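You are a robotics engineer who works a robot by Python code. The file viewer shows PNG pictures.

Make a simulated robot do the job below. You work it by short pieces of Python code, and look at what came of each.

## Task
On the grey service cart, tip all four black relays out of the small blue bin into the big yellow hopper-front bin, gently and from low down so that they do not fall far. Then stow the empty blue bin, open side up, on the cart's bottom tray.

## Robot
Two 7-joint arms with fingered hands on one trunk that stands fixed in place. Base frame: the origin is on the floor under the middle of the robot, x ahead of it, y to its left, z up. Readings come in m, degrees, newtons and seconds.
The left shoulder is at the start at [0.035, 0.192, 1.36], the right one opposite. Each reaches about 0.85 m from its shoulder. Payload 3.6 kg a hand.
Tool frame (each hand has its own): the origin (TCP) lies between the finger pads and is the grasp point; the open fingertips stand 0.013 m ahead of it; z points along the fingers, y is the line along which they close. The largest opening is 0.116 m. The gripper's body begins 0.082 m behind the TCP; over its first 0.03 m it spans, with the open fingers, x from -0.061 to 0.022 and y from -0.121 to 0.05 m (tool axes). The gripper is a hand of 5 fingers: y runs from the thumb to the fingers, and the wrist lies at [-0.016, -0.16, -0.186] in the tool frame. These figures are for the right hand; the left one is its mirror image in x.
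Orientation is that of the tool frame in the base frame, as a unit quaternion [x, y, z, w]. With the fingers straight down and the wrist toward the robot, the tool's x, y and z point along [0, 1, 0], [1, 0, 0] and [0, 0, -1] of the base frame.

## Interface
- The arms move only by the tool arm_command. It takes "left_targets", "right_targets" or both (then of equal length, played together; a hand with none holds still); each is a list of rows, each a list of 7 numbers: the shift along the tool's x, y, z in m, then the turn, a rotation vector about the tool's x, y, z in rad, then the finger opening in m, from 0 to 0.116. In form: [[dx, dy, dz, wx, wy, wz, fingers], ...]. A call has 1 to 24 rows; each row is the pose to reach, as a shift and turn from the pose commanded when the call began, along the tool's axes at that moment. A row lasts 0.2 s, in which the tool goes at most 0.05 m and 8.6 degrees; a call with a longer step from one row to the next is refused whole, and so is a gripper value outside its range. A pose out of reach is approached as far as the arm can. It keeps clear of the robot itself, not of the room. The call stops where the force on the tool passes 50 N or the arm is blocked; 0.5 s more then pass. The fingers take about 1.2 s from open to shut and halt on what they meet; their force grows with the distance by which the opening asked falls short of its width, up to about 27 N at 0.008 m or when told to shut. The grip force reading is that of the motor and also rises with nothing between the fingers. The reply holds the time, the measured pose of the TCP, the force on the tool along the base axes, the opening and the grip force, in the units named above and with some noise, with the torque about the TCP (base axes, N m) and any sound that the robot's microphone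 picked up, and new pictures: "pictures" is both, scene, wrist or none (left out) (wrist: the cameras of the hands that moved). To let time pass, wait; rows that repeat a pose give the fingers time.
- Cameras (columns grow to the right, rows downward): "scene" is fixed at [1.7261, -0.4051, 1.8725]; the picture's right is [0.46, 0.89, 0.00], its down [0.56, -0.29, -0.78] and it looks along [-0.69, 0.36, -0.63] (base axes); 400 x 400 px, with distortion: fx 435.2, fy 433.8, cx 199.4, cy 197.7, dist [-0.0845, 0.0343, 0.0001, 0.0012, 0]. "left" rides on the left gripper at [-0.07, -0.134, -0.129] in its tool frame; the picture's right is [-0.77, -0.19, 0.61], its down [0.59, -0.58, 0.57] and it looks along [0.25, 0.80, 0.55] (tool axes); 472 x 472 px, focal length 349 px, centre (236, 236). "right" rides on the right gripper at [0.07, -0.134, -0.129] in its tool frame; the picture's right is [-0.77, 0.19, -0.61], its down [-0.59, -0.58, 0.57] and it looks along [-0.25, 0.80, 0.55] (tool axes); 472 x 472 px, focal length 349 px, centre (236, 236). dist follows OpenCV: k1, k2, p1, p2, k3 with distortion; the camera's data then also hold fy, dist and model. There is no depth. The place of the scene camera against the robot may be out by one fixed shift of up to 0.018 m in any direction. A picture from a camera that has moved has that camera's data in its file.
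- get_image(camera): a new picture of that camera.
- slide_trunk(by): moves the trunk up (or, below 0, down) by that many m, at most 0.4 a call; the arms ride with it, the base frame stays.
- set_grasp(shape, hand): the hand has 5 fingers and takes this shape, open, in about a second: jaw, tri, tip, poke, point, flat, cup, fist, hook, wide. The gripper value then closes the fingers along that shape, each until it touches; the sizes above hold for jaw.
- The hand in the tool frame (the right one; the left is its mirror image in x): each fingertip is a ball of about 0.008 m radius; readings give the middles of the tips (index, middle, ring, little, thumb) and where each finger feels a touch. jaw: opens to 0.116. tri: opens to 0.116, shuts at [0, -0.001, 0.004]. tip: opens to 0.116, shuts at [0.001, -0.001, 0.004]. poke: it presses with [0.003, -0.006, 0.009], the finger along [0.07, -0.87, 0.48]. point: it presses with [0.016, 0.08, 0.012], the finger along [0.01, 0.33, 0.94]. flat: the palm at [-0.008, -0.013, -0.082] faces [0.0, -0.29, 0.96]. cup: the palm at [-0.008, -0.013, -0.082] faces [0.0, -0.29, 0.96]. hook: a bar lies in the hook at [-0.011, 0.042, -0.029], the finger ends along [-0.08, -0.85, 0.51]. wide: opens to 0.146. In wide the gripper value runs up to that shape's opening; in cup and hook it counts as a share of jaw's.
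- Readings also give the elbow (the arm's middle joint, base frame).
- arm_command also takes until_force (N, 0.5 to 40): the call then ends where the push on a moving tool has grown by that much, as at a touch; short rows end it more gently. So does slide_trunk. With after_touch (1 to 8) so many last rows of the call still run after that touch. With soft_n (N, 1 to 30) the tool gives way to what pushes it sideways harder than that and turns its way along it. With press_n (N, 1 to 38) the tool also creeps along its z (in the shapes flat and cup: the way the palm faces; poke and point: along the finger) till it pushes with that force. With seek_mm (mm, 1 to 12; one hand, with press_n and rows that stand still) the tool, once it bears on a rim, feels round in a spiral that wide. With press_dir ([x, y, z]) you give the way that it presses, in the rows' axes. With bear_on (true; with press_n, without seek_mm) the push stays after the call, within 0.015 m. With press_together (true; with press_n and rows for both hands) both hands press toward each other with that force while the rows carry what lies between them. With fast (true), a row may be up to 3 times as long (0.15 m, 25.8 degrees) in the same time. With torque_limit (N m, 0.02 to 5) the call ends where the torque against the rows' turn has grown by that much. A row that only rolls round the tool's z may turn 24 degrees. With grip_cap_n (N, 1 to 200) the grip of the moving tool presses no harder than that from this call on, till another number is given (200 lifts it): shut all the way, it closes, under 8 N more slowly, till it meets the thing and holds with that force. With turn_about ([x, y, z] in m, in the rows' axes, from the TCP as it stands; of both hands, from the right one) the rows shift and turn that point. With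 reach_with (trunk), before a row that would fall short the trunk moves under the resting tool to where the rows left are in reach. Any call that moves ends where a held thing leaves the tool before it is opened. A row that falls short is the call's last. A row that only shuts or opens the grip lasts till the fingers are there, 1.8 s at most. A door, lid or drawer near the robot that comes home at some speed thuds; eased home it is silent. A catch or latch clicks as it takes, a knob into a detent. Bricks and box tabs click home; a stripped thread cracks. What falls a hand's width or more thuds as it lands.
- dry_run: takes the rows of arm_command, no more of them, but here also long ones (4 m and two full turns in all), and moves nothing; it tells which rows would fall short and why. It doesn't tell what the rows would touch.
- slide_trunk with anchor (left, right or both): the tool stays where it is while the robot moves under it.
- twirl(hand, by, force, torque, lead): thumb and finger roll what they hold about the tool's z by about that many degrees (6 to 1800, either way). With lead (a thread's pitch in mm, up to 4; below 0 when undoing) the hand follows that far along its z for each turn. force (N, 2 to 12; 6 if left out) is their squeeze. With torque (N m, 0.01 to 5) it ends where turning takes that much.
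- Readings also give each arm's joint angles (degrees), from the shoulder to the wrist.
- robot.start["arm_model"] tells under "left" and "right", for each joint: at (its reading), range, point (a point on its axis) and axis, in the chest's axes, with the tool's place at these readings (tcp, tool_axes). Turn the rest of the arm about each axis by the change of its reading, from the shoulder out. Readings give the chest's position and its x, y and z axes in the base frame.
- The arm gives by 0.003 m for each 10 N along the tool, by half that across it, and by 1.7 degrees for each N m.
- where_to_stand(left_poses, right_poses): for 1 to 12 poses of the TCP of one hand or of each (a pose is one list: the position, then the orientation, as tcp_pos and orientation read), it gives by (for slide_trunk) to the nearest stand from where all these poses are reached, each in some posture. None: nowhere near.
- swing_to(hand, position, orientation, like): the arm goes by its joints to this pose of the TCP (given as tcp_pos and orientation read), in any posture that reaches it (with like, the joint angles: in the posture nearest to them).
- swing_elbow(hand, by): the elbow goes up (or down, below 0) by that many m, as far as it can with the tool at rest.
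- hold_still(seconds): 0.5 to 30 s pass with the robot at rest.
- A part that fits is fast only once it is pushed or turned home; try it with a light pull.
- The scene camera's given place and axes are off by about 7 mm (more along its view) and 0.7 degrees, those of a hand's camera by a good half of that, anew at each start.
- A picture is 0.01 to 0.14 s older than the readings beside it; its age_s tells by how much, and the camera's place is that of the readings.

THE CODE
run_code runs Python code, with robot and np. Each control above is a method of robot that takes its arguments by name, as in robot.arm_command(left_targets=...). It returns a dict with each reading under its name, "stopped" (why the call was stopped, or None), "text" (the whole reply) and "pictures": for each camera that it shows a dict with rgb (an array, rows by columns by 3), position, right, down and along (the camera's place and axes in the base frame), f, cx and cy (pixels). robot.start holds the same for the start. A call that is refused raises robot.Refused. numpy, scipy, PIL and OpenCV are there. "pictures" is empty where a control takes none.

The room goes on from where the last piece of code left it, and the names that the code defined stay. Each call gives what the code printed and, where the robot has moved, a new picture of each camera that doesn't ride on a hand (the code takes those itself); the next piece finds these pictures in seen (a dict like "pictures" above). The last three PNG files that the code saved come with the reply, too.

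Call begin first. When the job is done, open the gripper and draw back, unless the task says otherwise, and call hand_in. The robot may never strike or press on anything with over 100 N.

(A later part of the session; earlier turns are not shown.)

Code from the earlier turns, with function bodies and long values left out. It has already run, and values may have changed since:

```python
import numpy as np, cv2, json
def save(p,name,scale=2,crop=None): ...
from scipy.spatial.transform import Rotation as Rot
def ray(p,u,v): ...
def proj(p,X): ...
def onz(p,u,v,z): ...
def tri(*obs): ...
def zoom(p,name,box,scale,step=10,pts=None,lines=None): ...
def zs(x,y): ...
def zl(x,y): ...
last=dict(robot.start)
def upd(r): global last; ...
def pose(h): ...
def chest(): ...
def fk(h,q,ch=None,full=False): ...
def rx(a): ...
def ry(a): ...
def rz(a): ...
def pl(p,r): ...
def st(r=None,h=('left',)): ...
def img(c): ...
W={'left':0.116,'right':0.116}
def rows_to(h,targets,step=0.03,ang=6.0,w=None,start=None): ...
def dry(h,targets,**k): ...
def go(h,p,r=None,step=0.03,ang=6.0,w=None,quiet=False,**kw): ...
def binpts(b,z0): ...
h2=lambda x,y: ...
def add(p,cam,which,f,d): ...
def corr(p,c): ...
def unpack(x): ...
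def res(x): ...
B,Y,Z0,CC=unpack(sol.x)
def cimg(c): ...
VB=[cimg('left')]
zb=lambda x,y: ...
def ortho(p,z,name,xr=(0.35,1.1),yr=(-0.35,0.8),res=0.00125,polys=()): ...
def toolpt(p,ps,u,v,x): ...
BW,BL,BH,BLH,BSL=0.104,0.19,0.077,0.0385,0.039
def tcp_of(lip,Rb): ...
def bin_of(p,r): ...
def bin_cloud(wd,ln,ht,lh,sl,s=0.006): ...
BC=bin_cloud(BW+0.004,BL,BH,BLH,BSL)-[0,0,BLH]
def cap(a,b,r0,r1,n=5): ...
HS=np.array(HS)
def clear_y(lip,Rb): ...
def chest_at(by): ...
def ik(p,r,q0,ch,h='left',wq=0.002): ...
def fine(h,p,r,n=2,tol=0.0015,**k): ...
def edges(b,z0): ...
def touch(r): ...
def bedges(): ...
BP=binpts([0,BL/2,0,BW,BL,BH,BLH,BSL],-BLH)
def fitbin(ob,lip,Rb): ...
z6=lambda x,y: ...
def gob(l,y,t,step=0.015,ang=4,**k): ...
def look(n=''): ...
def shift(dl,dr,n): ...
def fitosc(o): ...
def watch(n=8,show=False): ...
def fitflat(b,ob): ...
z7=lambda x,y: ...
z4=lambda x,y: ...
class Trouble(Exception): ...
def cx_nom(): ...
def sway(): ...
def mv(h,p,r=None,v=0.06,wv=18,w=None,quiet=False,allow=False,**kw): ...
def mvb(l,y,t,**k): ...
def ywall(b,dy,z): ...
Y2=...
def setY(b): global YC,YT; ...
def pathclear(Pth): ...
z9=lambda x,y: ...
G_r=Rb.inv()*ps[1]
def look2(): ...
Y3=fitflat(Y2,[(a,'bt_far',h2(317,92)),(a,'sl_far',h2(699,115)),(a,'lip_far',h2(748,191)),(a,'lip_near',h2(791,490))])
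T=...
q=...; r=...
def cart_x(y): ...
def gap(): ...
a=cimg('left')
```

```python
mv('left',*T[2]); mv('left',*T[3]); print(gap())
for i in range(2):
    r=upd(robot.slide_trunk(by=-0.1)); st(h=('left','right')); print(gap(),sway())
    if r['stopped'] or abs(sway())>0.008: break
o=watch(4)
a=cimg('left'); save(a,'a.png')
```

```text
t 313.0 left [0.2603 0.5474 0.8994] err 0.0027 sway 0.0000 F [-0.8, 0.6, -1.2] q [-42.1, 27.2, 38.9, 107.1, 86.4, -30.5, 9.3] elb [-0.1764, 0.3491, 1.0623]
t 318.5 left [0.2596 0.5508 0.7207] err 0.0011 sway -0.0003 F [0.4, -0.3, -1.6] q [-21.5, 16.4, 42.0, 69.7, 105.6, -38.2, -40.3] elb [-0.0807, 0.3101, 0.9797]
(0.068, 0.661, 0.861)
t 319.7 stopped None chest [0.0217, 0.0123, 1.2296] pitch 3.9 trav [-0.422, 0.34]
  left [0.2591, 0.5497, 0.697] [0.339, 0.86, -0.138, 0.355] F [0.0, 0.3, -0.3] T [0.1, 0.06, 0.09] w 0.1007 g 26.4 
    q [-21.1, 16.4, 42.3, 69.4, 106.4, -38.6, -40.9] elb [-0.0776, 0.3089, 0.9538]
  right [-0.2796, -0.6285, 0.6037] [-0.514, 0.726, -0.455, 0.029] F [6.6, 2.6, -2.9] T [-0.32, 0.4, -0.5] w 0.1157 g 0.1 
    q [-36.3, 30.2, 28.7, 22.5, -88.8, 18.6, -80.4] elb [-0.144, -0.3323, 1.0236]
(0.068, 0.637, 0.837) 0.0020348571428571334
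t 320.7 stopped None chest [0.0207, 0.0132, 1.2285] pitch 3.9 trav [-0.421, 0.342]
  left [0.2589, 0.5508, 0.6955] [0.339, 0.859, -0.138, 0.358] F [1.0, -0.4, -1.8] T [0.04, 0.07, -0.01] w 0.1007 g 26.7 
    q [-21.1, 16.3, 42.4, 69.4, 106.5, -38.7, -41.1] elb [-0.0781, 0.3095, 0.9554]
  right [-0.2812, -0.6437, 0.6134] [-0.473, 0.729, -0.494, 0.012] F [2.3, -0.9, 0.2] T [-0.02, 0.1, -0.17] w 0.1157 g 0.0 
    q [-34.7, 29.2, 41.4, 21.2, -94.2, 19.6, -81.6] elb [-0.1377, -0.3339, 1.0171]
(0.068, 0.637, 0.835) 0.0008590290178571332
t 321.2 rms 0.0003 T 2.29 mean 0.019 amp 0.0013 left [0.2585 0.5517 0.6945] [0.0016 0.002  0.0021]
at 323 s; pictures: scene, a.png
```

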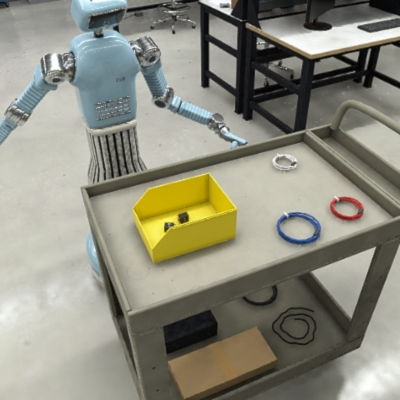

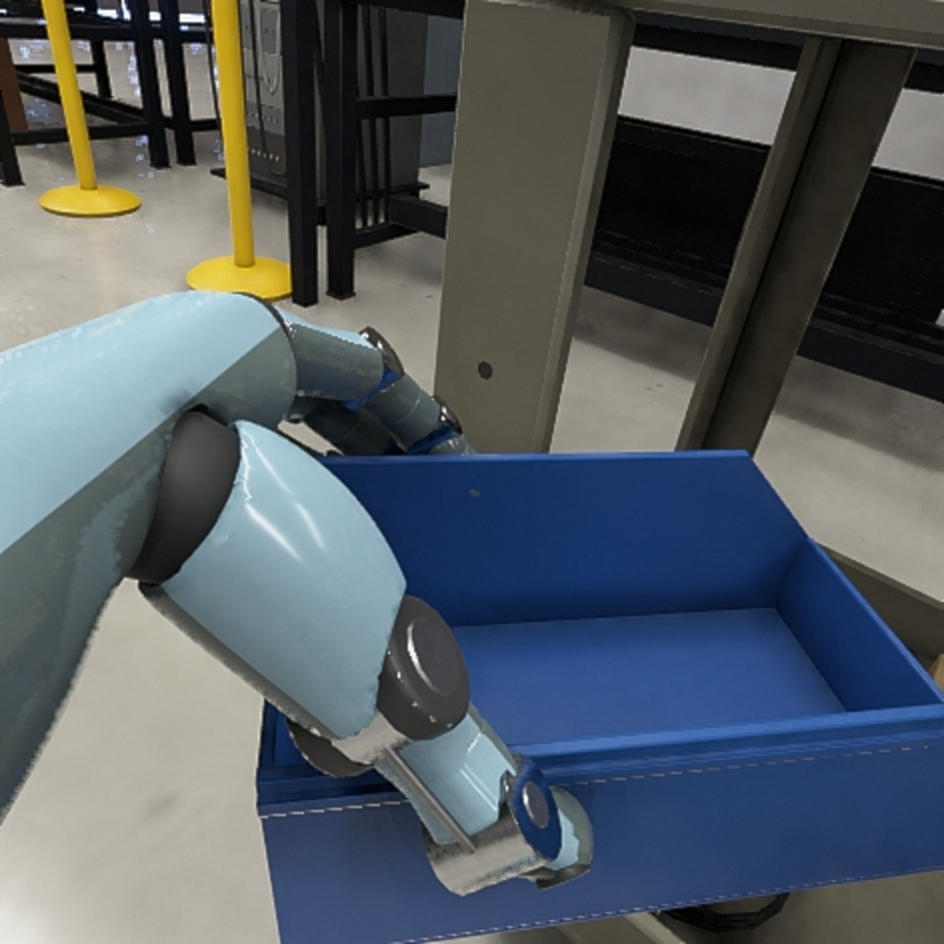

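```python
print(r['text'].split('\n')[-3:])
q0=np.array(last['right_joint angles'])
q1=np.array([-45,25,10,62,-85,45,-80.])
p,Rm,pts=fk('right',q1,full=True); print(p,pts[3],pts[5]); print(dry('right',[(p,Rot.from_matrix(Rm))]))
for by in (-0.3,-0.45,-0.55):
    ch=chest_at(by); dz=by+0.13
    q,e=ik(p+[0,0,dz],Rot.from_matrix(Rm),q1,ch,h='right'); print(by,p+[0,0,dz],q.round(0),round(e,3),fk('right',q,ch,full=True)[2][[3,5]].ravel())
```

```text
['chest axes: [[0.9977, 0.0002, -0.0672], [-0.0001, 1.0, 0.0008], [0.0672, -0.0008, 0.9977]]', 'stops so far: 3', 'the right hand was carried 0.024 m aside']
[-0.0584 -0.3853  0.5604] [-0.1875 -0.2918  1.0343] [-0.1445 -0.434   0.7859]
every row is in reach
right fingertips at the last pose, as now bent (base frame): [[-0.097, -0.389, 0.497], [-0.096, -0.371, 0.503], [-0.099, -0.354, 0.51], [-0.115, -0.341, 0.525], [-0.032, -0.418, 0.61]]
-0.3 [-0.0584 -0.3853  0.3904] [-40.  21.  13.  59. -80.  46. -90.] 0.0 [-0.1531 -0.2919  0.8679 -0.1445 -0.434   0.6159]
-0.45 [-0.0584 -0.3853  0.2404] [ -28.   18.   20.   45.  -73.   51. -106.] 0.0 [-0.0852 -0.2894  0.7096 -0.1445 -0.434   0.4659]
-0.55 [-0.0584 -0.3853  0.1404] [ -10.   19.   29.   19.  -66.   60. -126.] 0.004 [ 0.0029 -0.309   0.5819 -0.1442 -0.4338  0.3662]
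at 323 s; pictures: scene
```

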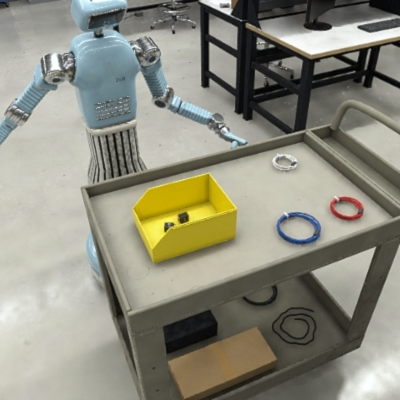

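```python
q1=np.array([-58,48,5,72,-85,48,-80.])
pR,RmR,pts=fk('right',q1,full=True); print(pR,pts[3],pts[5]); t=dry('right',[(pR,Rot.from_matrix(RmR))]); print(t)
for by in (-0.3,-0.45,-0.55):
    ch=chest_at(by); dz=by+0.13
    q,e=ik(pR+[0,0,dz],Rot.from_matrix(RmR),q1,ch,h='right'); print(by,pR+[0,0,dz],q.round(0),round(e,3),fk('right',q,ch,full=True)[2][[3,5]].ravel())
if t.startswith('every') and pR[2]>0.66:
    mv('right',pR,Rot.from_matrix(RmR),v=0.06,wv=15); o=watch(4); st(h=('left','right'))
```

```text
[-0.1326 -0.4848  0.6623] [-0.1964 -0.3787  1.1416] [-0.1468 -0.5349  0.903 ]
every row is in reach
right fingertips at the last pose, as now bent (base frame): [[-0.182, -0.506, 0.609], [-0.188, -0.489, 0.614], [-0.196, -0.473, 0.621], [-0.212, -0.465, 0.639], [-0.09, -0.496, 0.705]]
-0.3 [-0.1326 -0.4848  0.4923] [-54.  43.   7.  70. -82.  46. -88.] 0.0 [-0.1654 -0.3766  0.9746 -0.1468 -0.5349  0.733 ]
-0.45 [-0.1326 -0.4848  0.3423] [ -43.   36.   12.   58.  -76.   49. -104.] 0.0 [-0.1079 -0.3607  0.8109 -0.1468 -0.5349  0.583 ]
-0.55 [-0.1326 -0.4848  0.2423] [ -29.   31.   17.   43.  -70.   54. -120.] 0.001 [-0.0475 -0.3544  0.6864 -0.1467 -0.5349  0.4831]
t 327.5 stopped None chest [0.0191, 0.0155, 1.2282] pitch 3.8 trav [-0.422, 0.341]
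  right [-0.1402, -0.4981, 0.6598] [0.698, -0.592, 0.145, -0.377] F [0.1, 0.0, -0.5] T [-0.01, -0.01, -0.02] w 0.1157 g 0.1 
    q [-56.1, 44.0, 11.7, 68.5, -90.9, 53.9, -82.0] elb [-0.1965, -0.3651, 1.124]
stops so far: 3
Traceback (most recent call last):
  File "code56", line 8, in <module>
    mv('right',pR,Rot.from_matrix(RmR),v=0.06,wv=15); o=watch(4); st(h=('left','right'))
    ~~^^^^^^^^^^^^^^^^^^^^^^^^^^^^^^^^^^^^^^^^^^^^^^
  File "code30", line 26, in mv
    st(res,(h,)); print(res['text'].split('\n')[-1]); raise Trouble('stopped %s sway %.4f err %.4f'%(res['stopped'],sway(),e))
                                                      ^^^^^^^^^^^^^^^^^^^^^^^^^^^^^^^^^^^^^^^^^^^^^^^^^^^^^^^^^^^^^^^^^^^^^^^^
Trouble: stopped None sway -0.0006 err 0.0155
at 327 s; pictures: scene
```

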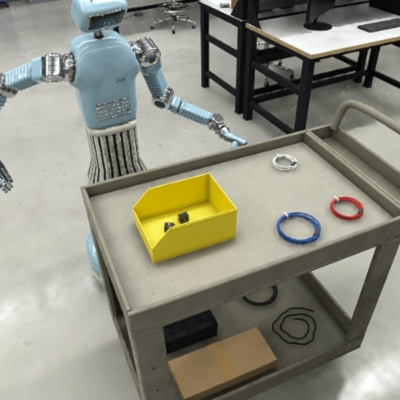

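```python
for by in (-0.1,-0.1,-0.08):
    r=upd(robot.slide_trunk(by=by)); st(h=('left','right')); print(gap(),round(sway(),4),r['text'].split('\n')[-1])
    if r['stopped'] or abs(sway())>0.008: break
o=watch(4)
a=cimg('left'); save(a,'a.png')
```

```text
t 329.2 stopped None chest [0.0417, 0.0154, 1.1295] pitch 8.0 trav [-0.322, 0.441]
  left [0.258, 0.5504, 0.594] [0.34, 0.859, -0.137, 0.356] F [-0.4, -0.4, -0.6] T [0.02, 0.0, -0.03] w 0.1005 g 26.9 
    q [-14.7, 11.2, 54.4, 69.6, 98.2, -47.1, -41.1] elb [-0.047, 0.2909, 0.8429]
  right [-0.1409, -0.4982, 0.5606] [0.697, -0.593, 0.146, -0.377] F [0.4, 0.2, 0.9] T [0.01, -0.01, -0.02] w 0.1157 g 0.1 
    q [-53.9, 51.2, -2.1, 65.1, -72.4, 43.7, -89.1] elb [-0.1614, -0.3958, 1.0477]
(0.069, 0.534, 0.734) -0.0006 stops so far: 3
t 331.0 stopped None chest [0.0728, 0.015, 1.0281] pitch 14.3 trav [-0.222, 0.541]
  left [0.2597, 0.5505, 0.4956] [0.34, 0.858, -0.138, 0.358] F [0.1, -0.5, -1.0] T [0.03, -0.03, 0.02] w 0.1005 g 27.3 
    q [-10.0, 9.3, 60.7, 69.6, 98.4, -52.1, -43.1] elb [-0.0236, 0.2846, 0.7445]
  right [-0.1402, -0.4993, 0.46] [0.697, -0.592, 0.147, -0.378] F [0.5, 0.2, 0.3] T [-0.02, 0.0, -0.02] w 0.1157 g 0.2 
    q [-48.9, 51.2, -7.0, 59.8, -60.1, 41.3, -99.9] elb [-0.124, -0.3967, 0.9462]
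(0.067, 0.437, 0.635) -0.0022 stops so far: 3
t 332.5 stopped None chest [0.1049, 0.0142, 0.9507] pitch 20.5 trav [-0.142, 0.621]
  left [0.2607, 0.5511, 0.4143] [0.34, 0.859, -0.138, 0.357] F [0.1, -0.7, 0.2] T [0.05, 0.01, 0.0] w 0.1005 g 26.6 
    q [-5.9, 8.4, 64.9, 68.5, 100.3, -55.4, -45.6] elb [-0.0026, 0.2814, 0.667]
  right [-0.1402, -0.499, 0.3797] [0.699, -0.59, 0.146, -0.377] F [-0.6, -0.2, 0.8] T [0.02, 0.05, -0.02] w 0.1157 g 0.1 
    q [-43.3, 48.0, -6.7, 53.9, -55.1, 42.4, -108.1] elb [-0.0968, -0.3889, 0.8625]
(0.067, 0.355, 0.554) -0.0036 stops so far: 3
t 333.1 rms 0.0000 T 1.37 mean 0.105 amp 0.0000 left [0.2591 0.5525 0.4126] [0.     0.0001 0.0002]
at 335 s; pictures: scene, a.png
```

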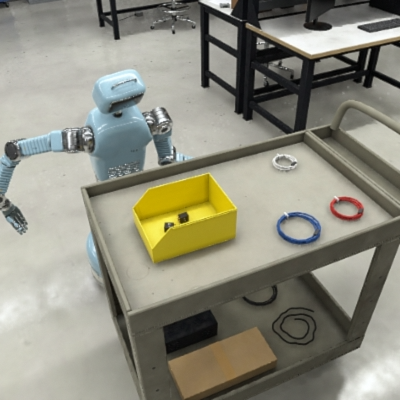

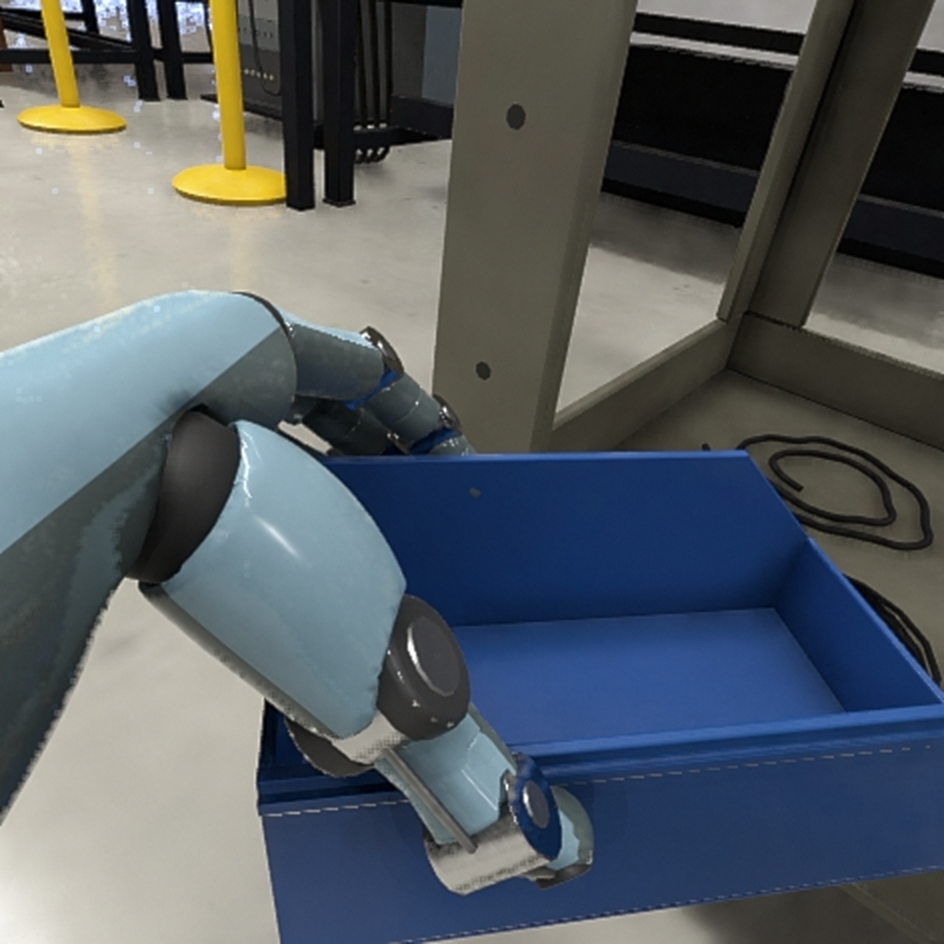

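```python
T=[([0.38,0.48,0.42],rz(25)*G_r),([0.45,0.38,0.42],rz(5)*ry(35)*G_r)]
t=dry('left',T); print(t)
q=last['left_joint angles']
for p,r in T:
    q,e=ik(p,r,q,chest()); print(q.round(0),round(e,3),fk('left',q,full=True)[2][[3,5]].ravel())
if t.startswith('every'):
    mv('left',*T[0],wv=14); mv('left',*T[1],wv=14); robot.hold_still(seconds=0.5)
    a=cimg('left'); VB.append(a); save(a,'a.png'); ortho(a,0.16,'b.png',xr=(0.4,1.0),yr=(-0.05,0.65),res=0.0008)
```

```text
every row is in reach
left fingertips at the last pose, as now bent (base frame): [[0.499, 0.376, 0.392], [0.491, 0.388, 0.381], [0.486, 0.404, 0.374], [0.491, 0.432, 0.372], [0.402, 0.37, 0.453]]
[  2.  14.  53.  71.  93. -59. -43.] 0.0 [0.0446 0.3029 0.6563 0.1715 0.5349 0.5388]
[ 15.  27.  32.  75.  60. -78.   1.] 0.0 [0.1328 0.356  0.6674 0.3705 0.5115 0.6124]
t 337.3 left [0.3807 0.4781 0.4217] err 0.0026 sway -0.0035 F [-0.3, 0.0, 0.0] q [1.0, 13.2, 53.0, 71.9, 92.8, -58.6, -42.1] elb [0.0416, 0.3021, 0.6516]
t 340.8 left [0.45   0.3793 0.4204] err 0.0008 sway -0.0035 F [0.0, 0.2, -0.9] q [12.7, 29.9, 27.4, 75.3, 64.9, -74.7, 3.0] elb [0.1245, 0.367, 0.6753]
at 341 s; pictures: scene, a.png, b.png
```

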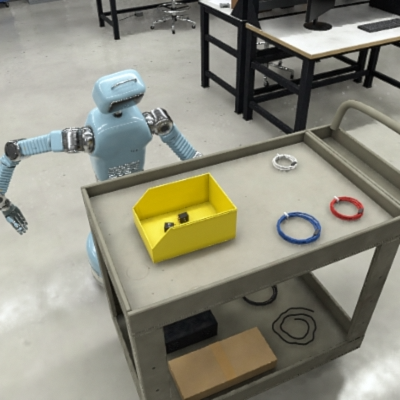

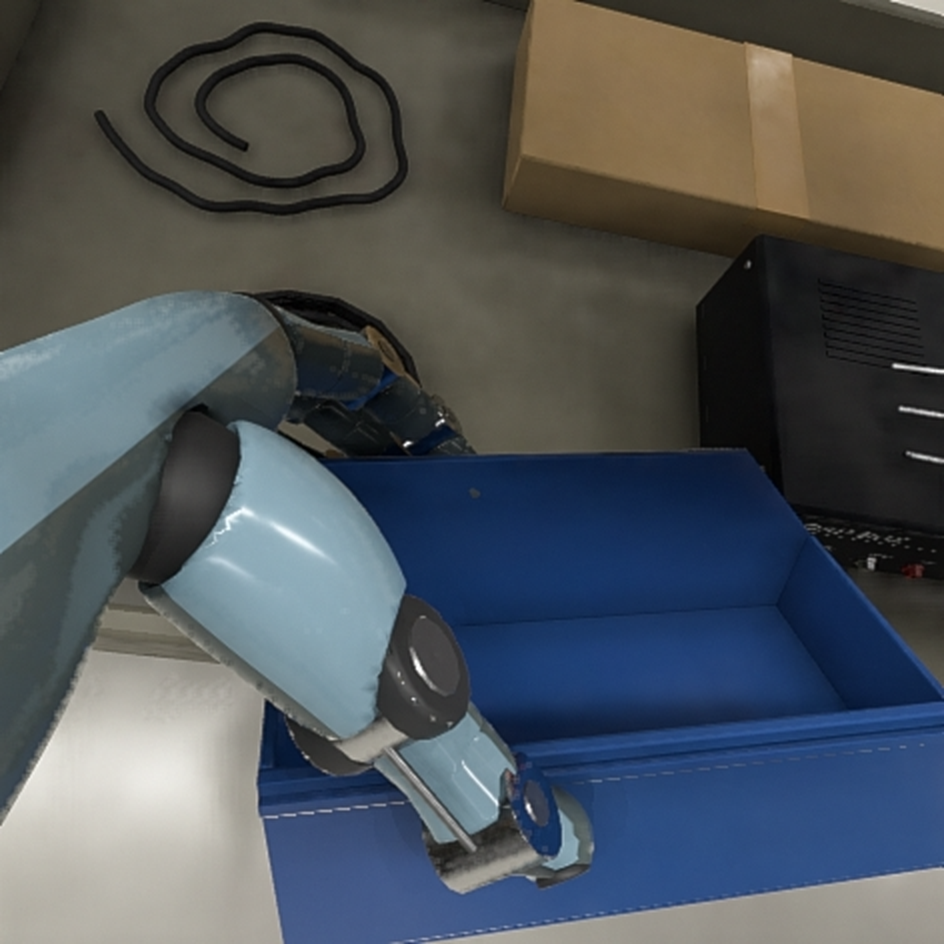

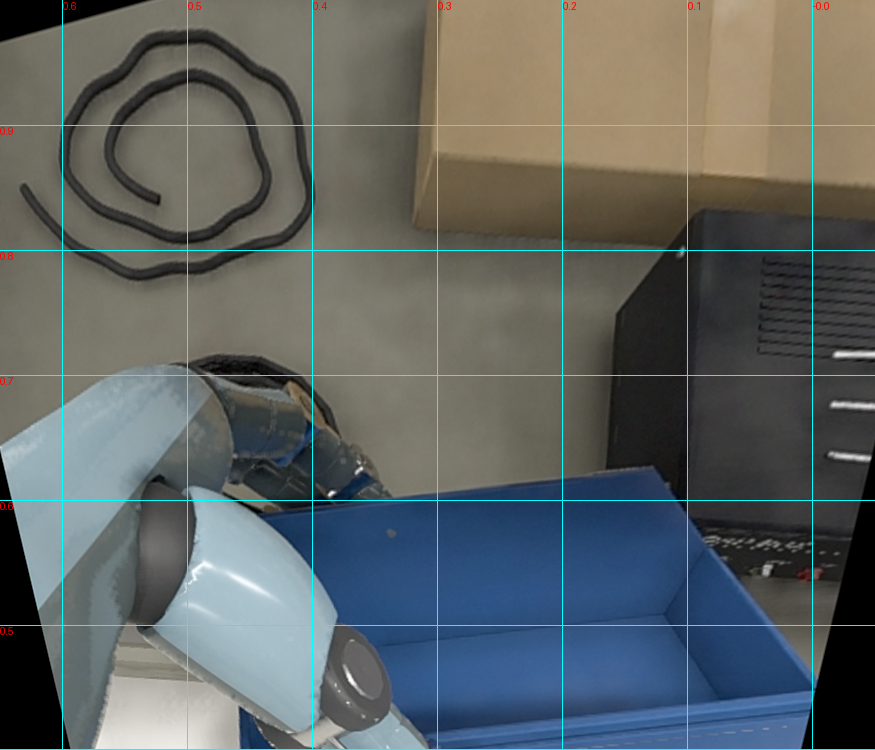

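```python
s_=cimg('scene'); zoom(s_,'s.png',(70,55,200,200),7)
print(last['chest position'],last['chest axes'])
PSI=80; Rs=rz(PSI); cen=np.array([0.625,0.285,0.16]); lipS=cen+Rs.apply([0,-BL/2,BLH]); pS,rS=tcp_of(lipS,Rs); print(lipS,pS)
print(robot.where_to_stand(left_poses=[pl(pS,rS),pl(pS+[0,0,0.12],rS)])['text'])
for by in (-0.46,-0.48,-0.5,-0.52,-0.55):
    ch=chest_at(by); ch=(ch[0]+[-0.004,0.015,0],ch[1]); w=pS+rS.apply([.016,-.16,-.186])
    q,e=ik(pS,rS,last['left_joint angles'],ch); print(by,np.linalg.norm(w-ch[0]-ch[1]@[.03,.192,0]).round(3),q.round(0),round(e,3),fk('left',q,ch,full=True)[2][[3,5]].ravel())
```

```text
[0.105, 0.0142, 0.9507] [[0.9368, 0.0, -0.35], [0.0, 1.0, 0.0], [0.35, 0.0, 0.9368]]
[0.7186 0.2685 0.1985] [0.5856 0.2954 0.2186]
by: -0.1
-0.46 0.61 [48. -0. 28. 11. 55. 48. 19.] 0.067 [0.2956 0.1807 0.6056 0.4187 0.1583 0.3447]
-0.48 0.587 [41. -8. 33. 37. 56. 40.  5.] 0.001 [0.2449 0.1522 0.5671 0.421  0.1561 0.3374]
-0.5 0.564 [ 38. -14.  38.  52.  56.  33.  -4.] 0.001 [0.2228 0.1247 0.5459 0.421  0.1561 0.3374]
-0.52 0.54 [ 38. -20.  42.  64.  57.  28. -10.] 0.001 [0.2128 0.0998 0.5303 0.421  0.1561 0.3374]
-0.55 0.505 [ 33. -21.  33.  77.  75.  28. -27.] 0.001 [0.1905 0.0933 0.5007 0.421  0.1561 0.3373]
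at 341 s; pictures: scene, s.png
```

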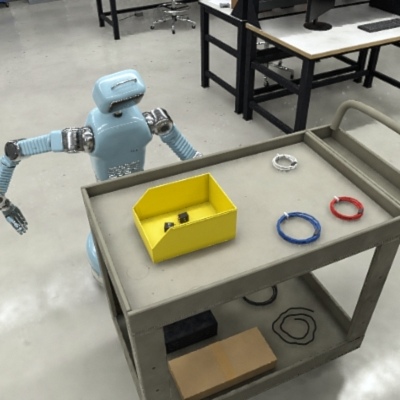

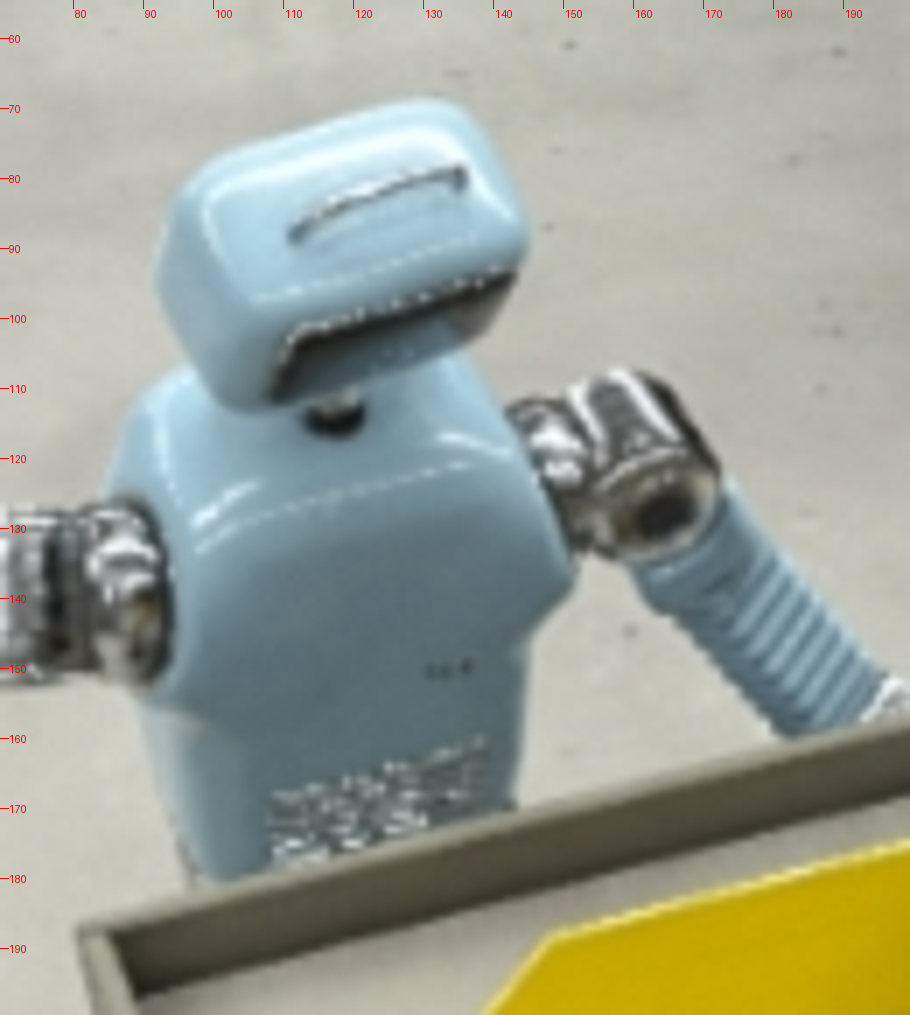

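```python
def ony(p,u,v,y):
    o,d=ray(p,u,v); return o+d*(y-o[1])/d[1]
cp,cR=chest()
for n,uv in {'visor bottom':(124,107),'visor top':(127,97),'chest front':(119,124)}.items():
    X=ony(s_,*uv,0.015); loc=cR.T@(X-cp); print(n,X,loc,[ (chest_at(b)[0]+chest_at(b)[1]@loc)[[0,2]].round(3) for b in (-0.5,-0.52,-0.55)])
ch=chest_at(-0.52); ch=(ch[0]+[-0.004,0.015,0],ch[1])
for psi,c in ((80,[.625,.285]),(70,[.615,.28]),(60,[.60,.285])):
    Rs=rz(psi); l=np.array(c+[0.16])+Rs.apply([0,-BL/2,BLH]); p,r=tcp_of(l,Rs)
    cor=np.array([l+Rs.apply(BP[k]) for k in ('bb_near','bb_far','fb_far','fb_near')])[:,:2]; print(psi,cor.ravel().round(3))
    for q0 in ([20,20,-20,60,90,20,0],[40,10,-40,60,150,30,-60],[10,15,20,60,60,-20,0]):
        q,e=ik(p,r,q0,ch); print('  ',q.round(0),round(e,3),fk('left',q,ch,full=True)[2][[3,5]].ravel())
```

```text
visor bottom [0.2511 0.015  1.1143] [0.0797 0.0008 0.2044] [array([0.327, 0.994]), array([0.344, 0.967]), array([0.37 , 0.925])]
visor top [0.306  0.015  1.1791] [0.1083 0.0008 0.2844] [array([0.392, 1.049]), array([0.411, 1.019]), array([0.44 , 0.972])]
chest front [0.1456 0.015  0.9887] [0.0248 0.0008 0.0498] [array([0.202, 0.888]), array([0.214, 0.866]), array([0.233, 0.833])]
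80 [0.522 0.25  0.54  0.353 0.728 0.32  0.71  0.217]
   [ 30.   2.  -2.  63. 102.  52. -17.] 0.0 [0.1941 0.2017 0.511  0.421  0.1561 0.3373]
   [ 33.  15. -25.  63. 121.  66. -11.] 0.0 [0.2177 0.2579 0.5164 0.421  0.1561 0.3374]
   [ 35. -17.  35.  63.  65.  31. -14.] 0.0 [0.2058 0.1122 0.5257 0.421  0.1561 0.3373]
70 [0.508 0.264 0.544 0.361 0.722 0.296 0.686 0.199]
   [ 24.   7.  -6.  68. 103.  44. -19.] 0.0 [0.1656 0.2311 0.5128 0.3917 0.1885 0.3373]
   [ 27.  20. -26.  69. 118.  57. -12.] 0.0 [0.1907 0.286  0.5212 0.3918 0.1884 0.3374]
   [ 29. -15.  33.  69.  62.  19. -12.] 0.0 [0.1777 0.1258 0.5217 0.3917 0.1885 0.3373]
60 [0.492 0.287 0.544 0.378 0.708 0.283 0.656 0.192]
   [ 19.  14.  -9.  72. 102.  35. -17.] 0.0 [0.1436 0.2707 0.5208 0.3642 0.2336 0.3373]
   [ 23.  26. -27.  72. 115.  48. -10.] 0.0 [0.1694 0.3203 0.5329 0.3643 0.2336 0.3374]
   [23. -9. 27. 72. 59. 10. -6.] 0.0 [0.1489 0.1618 0.5168 0.3642 0.2336 0.3373]
at 341 s; pictures: none, as the robot has not moved
```

```python
PSI=72; Rs=rz(PSI); cen=np.array([0.62,0.28,0.16]); lipS=cen+Rs.apply([0,-BL/2,BLH]); pS,rS=tcp_of(lipS,Rs); print(lipS,pS)
T=[([0.52,0.36,0.43],rz(40)*G_r)]; t=dry('left',T); print(t)
if t.startswith('every'):
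    mv('left',*T[0],wv=14)
    for by in (-0.055,-0.05):
        r=upd(robot.slide_trunk(by=by)); st(h=('left','right')); print(round(sway(),4),r['text'].split('\n')[-1])
        if r['stopped'] or sway()>0.006: break
    o=watch(4)
    print(dry('left',[(pS+[0,0,0.10],rS),(pS+[0,0,0.05],rS),(pS-[0,0,0.01],rS)]))
```

```text
[0.7104 0.2506 0.1985] [0.5824 0.2958 0.2186]
every row is in reach
left fingertips at the last pose, as now bent (base frame): [[0.568, 0.392, 0.432], [0.56, 0.403, 0.419], [0.549, 0.416, 0.411], [0.538, 0.439, 0.413], [0.478, 0.32, 0.427]]
t 345.4 left [0.5174 0.3609 0.4295] err 0.0028 sway -0.0034 F [-0.3, 0.3, -1.3] q [2.0, 5.9, 22.9, 92.4, 48.6, -20.0, 12.5] elb [0.0523, 0.2503, 0.6408]
t 346.6 stopped None chest [0.1295, 0.0151, 0.8942] pitch 25.5 trav [-0.087, 0.676]
  left [0.5189, 0.3608, 0.3751] [0.378, 0.842, -0.155, 0.351] F [-0.1, -0.3, -0.9] T [0.02, 0.03, 0.0] w 0.101 g 26.9 
    q [1.0, 11.1, 17.7, 95.4, 44.1, -14.7, 24.1] elb [0.0478, 0.2749, 0.599]
  right [-0.1411, -0.4987, 0.3246] [0.698, -0.59, 0.146, -0.378] F [-0.3, 0.3, -0.6] T [-0.02, -0.02, 0.02] w 0.1157 g 0.0 
    q [-38.6, 45.1, -5.0, 48.2, -52.3, 44.9, -114.5] elb [-0.0743, -0.3848, 0.7947]
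-0.0058 stops so far: 3
t 347.9 stopped None chest [0.1521, 0.0139, 0.8435] pitch 30.3 trav [-0.037, 0.726]
  left [0.519, 0.3603, 0.3254] [0.379, 0.843, -0.154, 0.349] F [-0.3, -0.6, -2.4] T [0.01, 0.01, 0.0] w 0.1011 g 26.7 
    q [1.2, 13.3, 16.1, 97.7, 40.5, -11.8, 30.9] elb [0.0477, 0.2861, 0.5557]
  right [-0.1398, -0.4973, 0.2758] [0.698, -0.59, 0.146, -0.378] F [1.1, -0.4, -0.2] T [0.05, 0.0, 0.0] w 0.1157 g 0.1 
    q [-32.5, 42.9, -4.6, 40.7, -48.7, 47.9, -121.3] elb [-0.0504, -0.381, 0.7312]
-0.0102 stops so far: 3
t 348.4 rms 0.0000 T 1.18 mean 0.152 amp 0.0000 left [0.5189 0.3603 0.3248] [0.0002 0.0007 0.0006]
every row is in reach
left fingertips at the last pose, as now bent (base frame): [[0.608, 0.348, 0.211], [0.596, 0.353, 0.199], [0.579, 0.358, 0.19], [0.557, 0.373, 0.193], [0.571, 0.24, 0.207]]
at 350 s; pictures: scene
```

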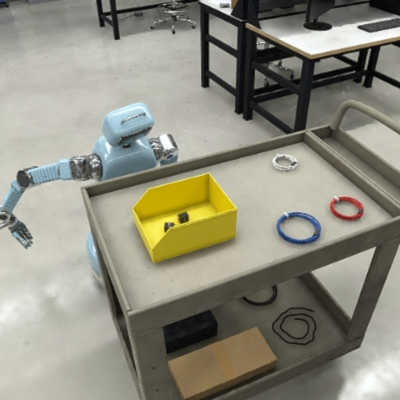

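```python
def cx_nom():
    by=-0.55-last['trunk travel left (down, up)'][0]
    return float(np.interp(-by,[-0.2,0,.08,.128,.16,.228,.24,.27,.32,.38,.408,.463,.513,.55],[0,.0055,.0125,.0195,.0257,.042,.0457,.0545,.071,.0935,.105,.1295,.1521,.169]))
print(sway())
mv('left',pS+[0,0,0.10],rS,v=0.04,wv=10); mv('left',pS+[0,0,0.055],rS,v=0.03); st()
a=cimg('left'); s_=cimg('scene'); zoom(a,'a.png',(0,0,472,472),2,step=50,lines=bedges()); zoom(s_,'s.png',(140,260,330,400),5,lines=bedges())
```

```text
-0.00010000000000001674
t 355.1 left [0.5817 0.295  0.3177] err 0.0014 sway -0.0001 F [0.3, -0.9, -1.6] q [17.2, 10.4, -9.9, 93.1, -58.6, -55.4, 139.1] elb [0.1305, 0.253, 0.5257]
t 357.0 left [0.5845 0.2983 0.2739] err 0.0033 sway -0.0001 F [0.2, -0.5, -1.7] q [20.4, 9.6, -9.6, 81.3, -64.2, -51.7, 148.5] elb [0.151, 0.2437, 0.524]
t 357.0 stopped None chest [0.152, 0.0138, 0.8437] pitch 30.3 trav [-0.037, 0.726]
  left [0.5845, 0.2983, 0.2739] [0.128, 0.914, -0.052, 0.382] F [0.2, -0.5, -1.7] T [0.01, 0.05, -0.01] w 0.1008 g 26.6 
    q [20.4, 9.6, -9.6, 81.3, -64.2, -51.7, 148.5] elb [0.151, 0.2437, 0.524]
at 357 s; pictures: scene, a.png, s.png
```

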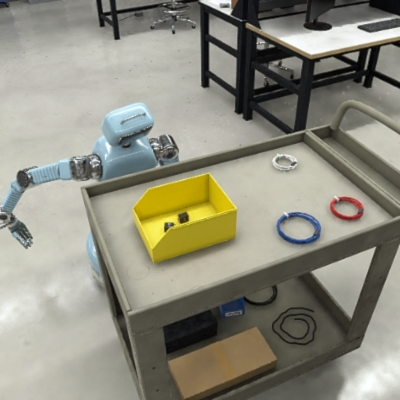

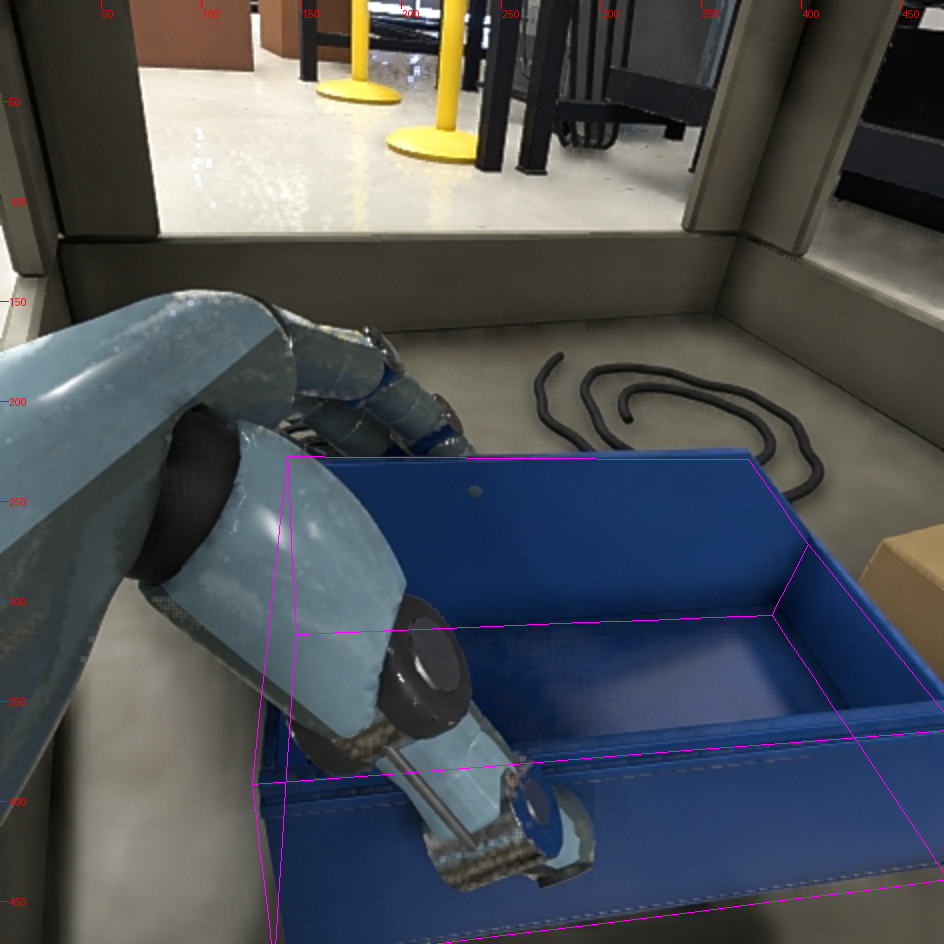

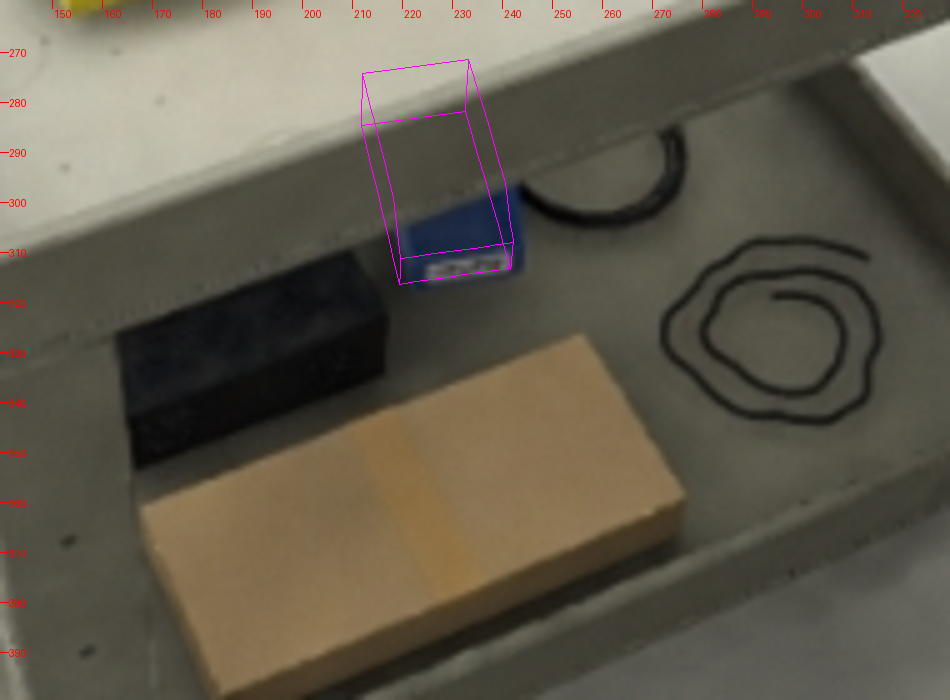

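```python
c0=onz(a,*h2(716,313),0.16); print('inner floor corner',c0)
o,d=ray(a,*h2(739,237)); s=np.dot((c0-o)[:2],d[:2])/np.dot(d[:2],d[:2]); top=o+d*s; print('top of corner',top)
H=top[2]
print('near rim inner top',onz(a,*h2(47,277),H),onz(a,*h2(27,345),H),onz(VB[1],*h2(666,878),H),onz(VB[1],*h2(927,323),H),onz(VB[2],*h2(100,600),H),onz(VB[2],*h2(190,616),H))
def rimclear(p,r,H):
    hs=p+r.apply(HS[:,:3]); xin=0.4195+0.0658*(hs[:,1]+0.227)+0.02
    dx=np.maximum(np.maximum(hs[:,0]-xin,xin-0.03-hs[:,0]),0); dz=np.maximum(hs[:,2]-H,0); d=np.hypot(dx,dz)-HS[:,3]
    return d.min().round(3),HS[d.argmin()],hs[d.argmin()]
for dx in (0,0.015,0.03): print(dx,rimclear(pS+[dx,0,0],rS,H))
print(dry('left',[(pS+[0.02,-0.005,0.03],rS),(pS+[0.02,-0.005,-0.008],rS)]))
```

```text
inner floor corner [1.0754 0.6822 0.16  ]
top of corner [1.0742 0.6836 0.2389]
near rim inner top [0.4794 0.6668 0.2389] [0.4691 0.5724 0.2389] [0.4823 0.6477 0.2389] [ 0.439  -0.1494  0.2389] [0.4765 0.5354 0.2389] [0.4709 0.4929 0.2389]
0 (np.float64(0.006), array([ 0.0417, -0.004 , -0.097 ,  0.0156]), array([0.4868, 0.3187, 0.2572]))
0.015 (np.float64(0.014), array([ 0.0394, -0.023 , -0.104 ,  0.0172]), array([0.4934, 0.3013, 0.2637]))
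0.03 (np.float64(0.022), array([ 0.0347, -0.061 , -0.118 ,  0.0204]), array([0.4915, 0.2666, 0.2766]))
every row is in reach
left fingertips at the last pose, as now bent (base frame): [[0.626, 0.342, 0.214], [0.614, 0.346, 0.201], [0.599, 0.351, 0.193], [0.576, 0.37, 0.198], [0.589, 0.233, 0.209]]
at 357 s; pictures: scene
```

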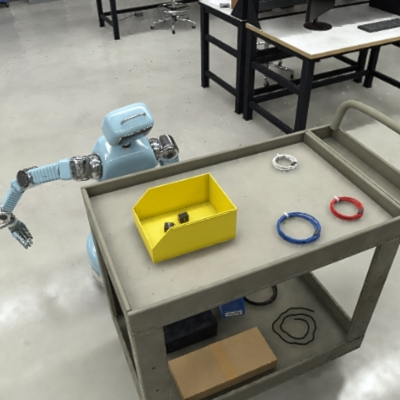

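```python
cen=np.array([0.65,0.274,0.16]); Rs=rz(72)*rx(0.8); lipS=cen+Rs.apply([0,-BL/2,BLH]); pS,rS=tcp_of(lipS,Rs); print(pS)
t=dry('left',[(pS+[0,0,0.055],rS),(pS+[0,0,0.015],rS),(pS-[0,0,0.012],rS)]); print(t)
if t.startswith('every'):
    mv('left',pS+[0,0,0.055],rS,v=0.03); mv('left',pS+[0,0,0.014],rS,v=0.025)
    r=upd(robot.hold_still(seconds=1)); st()
    r=mv('left',pS-[0,0,0.01],rS,v=0.007,until_force=3,allow=True)
    r=upd(robot.hold_still(seconds=1)); st(); print(bin_of(*pose('left'))[0])
a=cimg('left'); s_=cimg('scene'); zoom(a,'a.png',(0,0,472,472),2,step=50,lines=bedges()); zoom(s_,'s.png',(140,260,330,400),5,lines=bedges())
```

```text
[0.6132 0.2895 0.2191]
every row is in reach
left fingertips at the last pose, as now bent (base frame): [[0.637, 0.34, 0.211], [0.625, 0.345, 0.198], [0.61, 0.35, 0.19], [0.586, 0.368, 0.195], [0.6, 0.231, 0.206]]
t 358.7 left [0.611  0.2883 0.2756] err 0.0029 sway -0.0001 F [0.1, -0.2, -1.0] q [25.5, 9.5, -10.2, 77.3, -62.6, -53.4, 147.3] elb [0.1802, 0.2426, 0.5181]
t 361.0 left [0.6138 0.2894 0.2316] err 0.0016 sway -0.0001 F [-0.9, -0.4, -1.6] q [30.4, 9.3, -10.9, 62.8, -68.4, -50.6, 158.4] elb [0.2062, 0.2362, 0.5224]
t 362.0 stopped None chest [0.152, 0.0138, 0.8436] pitch 30.3 trav [-0.037, 0.726]
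  left [0.6138, 0.2894, 0.2316] [0.128, 0.918, -0.048, 0.372] F [-0.3, -0.2, -1.6] T [0.0, 0.02, 0.0] w 0.101 g 27.1 
    q [30.4, 9.3, -10.9, 62.8, -68.4, -50.6, 158.3] elb [0.2062, 0.2362, 0.5224]
t 364.4 stopped stopped in row 10 (left hand): the force on the tool changed by as much as was asked; the commanded pose now lies on the row's line, as far along as the tool got chest [0.1519, 0.0137, 0.8436] pitch 30.3 trav [-0.037, 0.726]
  left [0.614, 0.2889, 0.2235] [0.132, 0.918, -0.048, 0.371] F [0.0, -0.2, 1.2] T [0.09, 0.07, 0.01] w 0.1011 g 26.9 
    q [31.2, 9.4, -11.5, 59.8, -69.8, -49.9, 160.9] elb [0.2085, 0.2344, 0.5207]
t 365.4 stopped None chest [0.1519, 0.0137, 0.8436] pitch 30.3 trav [-0.037, 0.726]
  left [0.6137, 0.2891, 0.2233] [0.131, 0.918, -0.051, 0.372] F [0.6, 0.2, 1.6] T [0.15, 0.07, -0.05] w 0.1011 g 27.4 
    q [30.9, 9.5, -11.4, 60.3, -69.6, -49.6, 160.8] elb [0.2114, 0.2362, 0.5223]
[0.741  0.2436 0.2005]
at 365 s; pictures: scene, a.png, s.png
```

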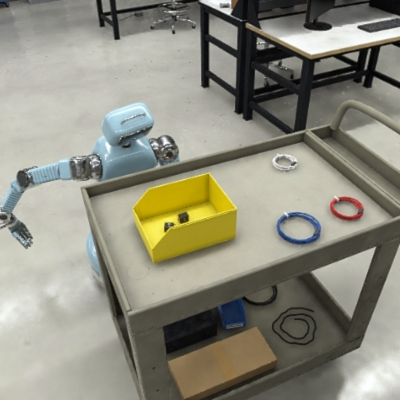

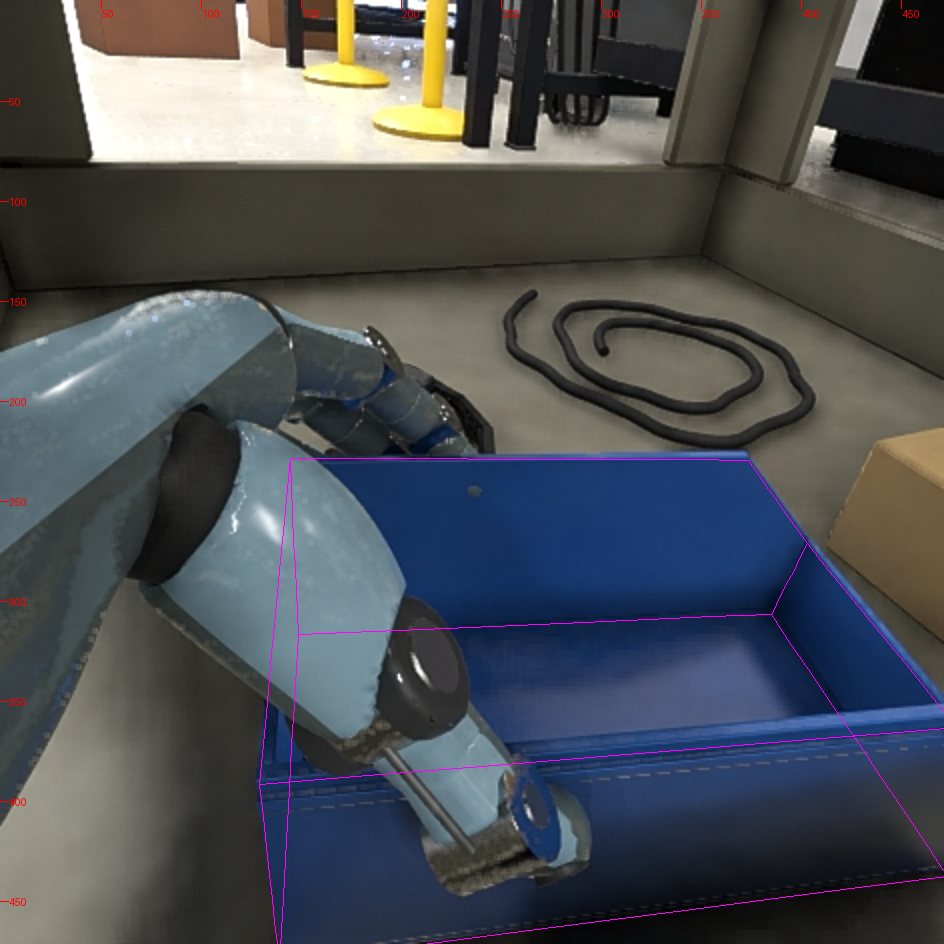

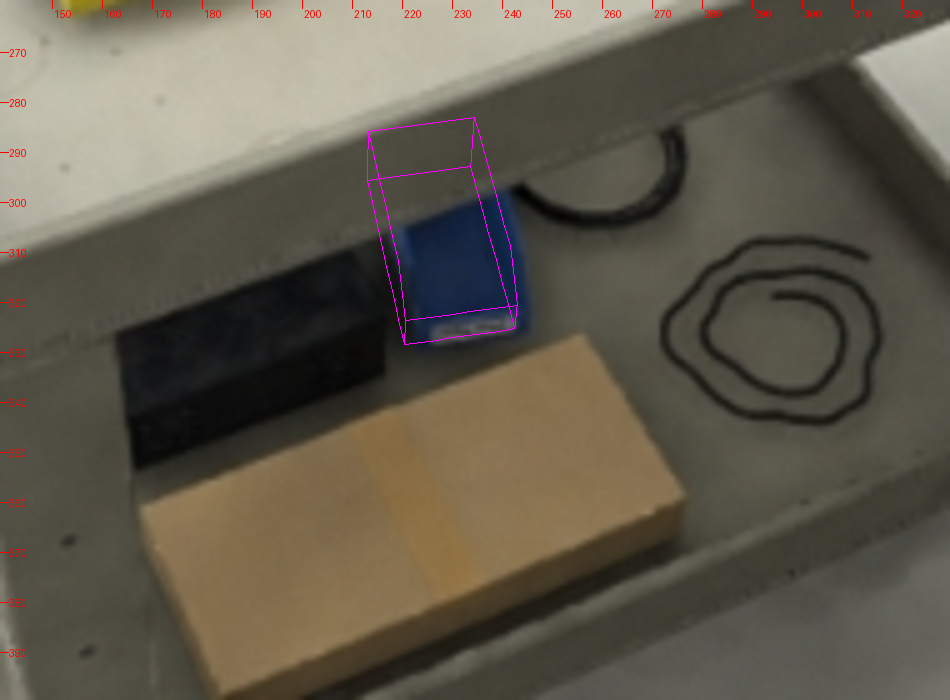

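```python
r=upd(robot.arm_command(left_targets=[[0,0,0,0,0,0,0.11],[0,0,0,0,0,0,0.125],[0,0,0,0,0,0,0.144]])); W['left']=0.144; st(); touch(r)
p,rr=pose('left')
try:
    mv('left',p+[-0.003,0,0.03],rr,v=0.02); touch(last)
    p,rr=pose('left'); mv('left',p+[-0.015,0,0.09],rr,v=0.04)
except Trouble as e: print(e)
a=cimg('left'); s_=cimg('scene'); save(a,'a.png'); zoom(s_,'s.png',(140,260,330,400),5)
```

```text
t 367.9 stopped None chest [0.152, 0.0137, 0.8436] pitch 30.3 trav [-0.037, 0.726]
  left [0.6142, 0.2907, 0.2241] [0.13, 0.917, -0.053, 0.373] F [0.0, 0.5, -0.2] T [-0.01, -0.02, -0.03] w 0.1417 g 0.1 
    q [30.9, 9.6, -11.3, 60.2, -69.5, -49.4, 161.1] elb [0.2102, 0.2364, 0.5218]
[]
[[-0.0096, 0.0787, -0.0041], [0.0101, 0.0802, -0.0039], [0.0282, 0.08, -0.0084], [0.0438, 0.077, -0.031], [-0.0002, -0.0789, -0.0032]]
t 369.8 left [0.6098 0.2887 0.2546] err 0.0025 sway -0.0002 F [-0.6, 0.1, 0.1] q [26.8, 9.4, -10.0, 71.4, -65.1, -50.9, 151.7] elb [0.1875, 0.2393, 0.5181]
[]
[[-0.0096, 0.0787, -0.0041], [0.0101, 0.0802, -0.0039], [0.0282, 0.08, -0.0084], [0.0438, 0.077, -0.031], [0.0012, -0.0803, -0.0028]]
t 372.6 left [0.5957 0.2894 0.3433] err 0.0017 sway -0.0002 F [-1.4, 0.1, 0.9] q [18.9, 11.3, -10.4, 97.9, -53.4, -59.9, 132.0] elb [0.1435, 0.2549, 0.5227]
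at 373 s; pictures: scene, a.png, s.png
```

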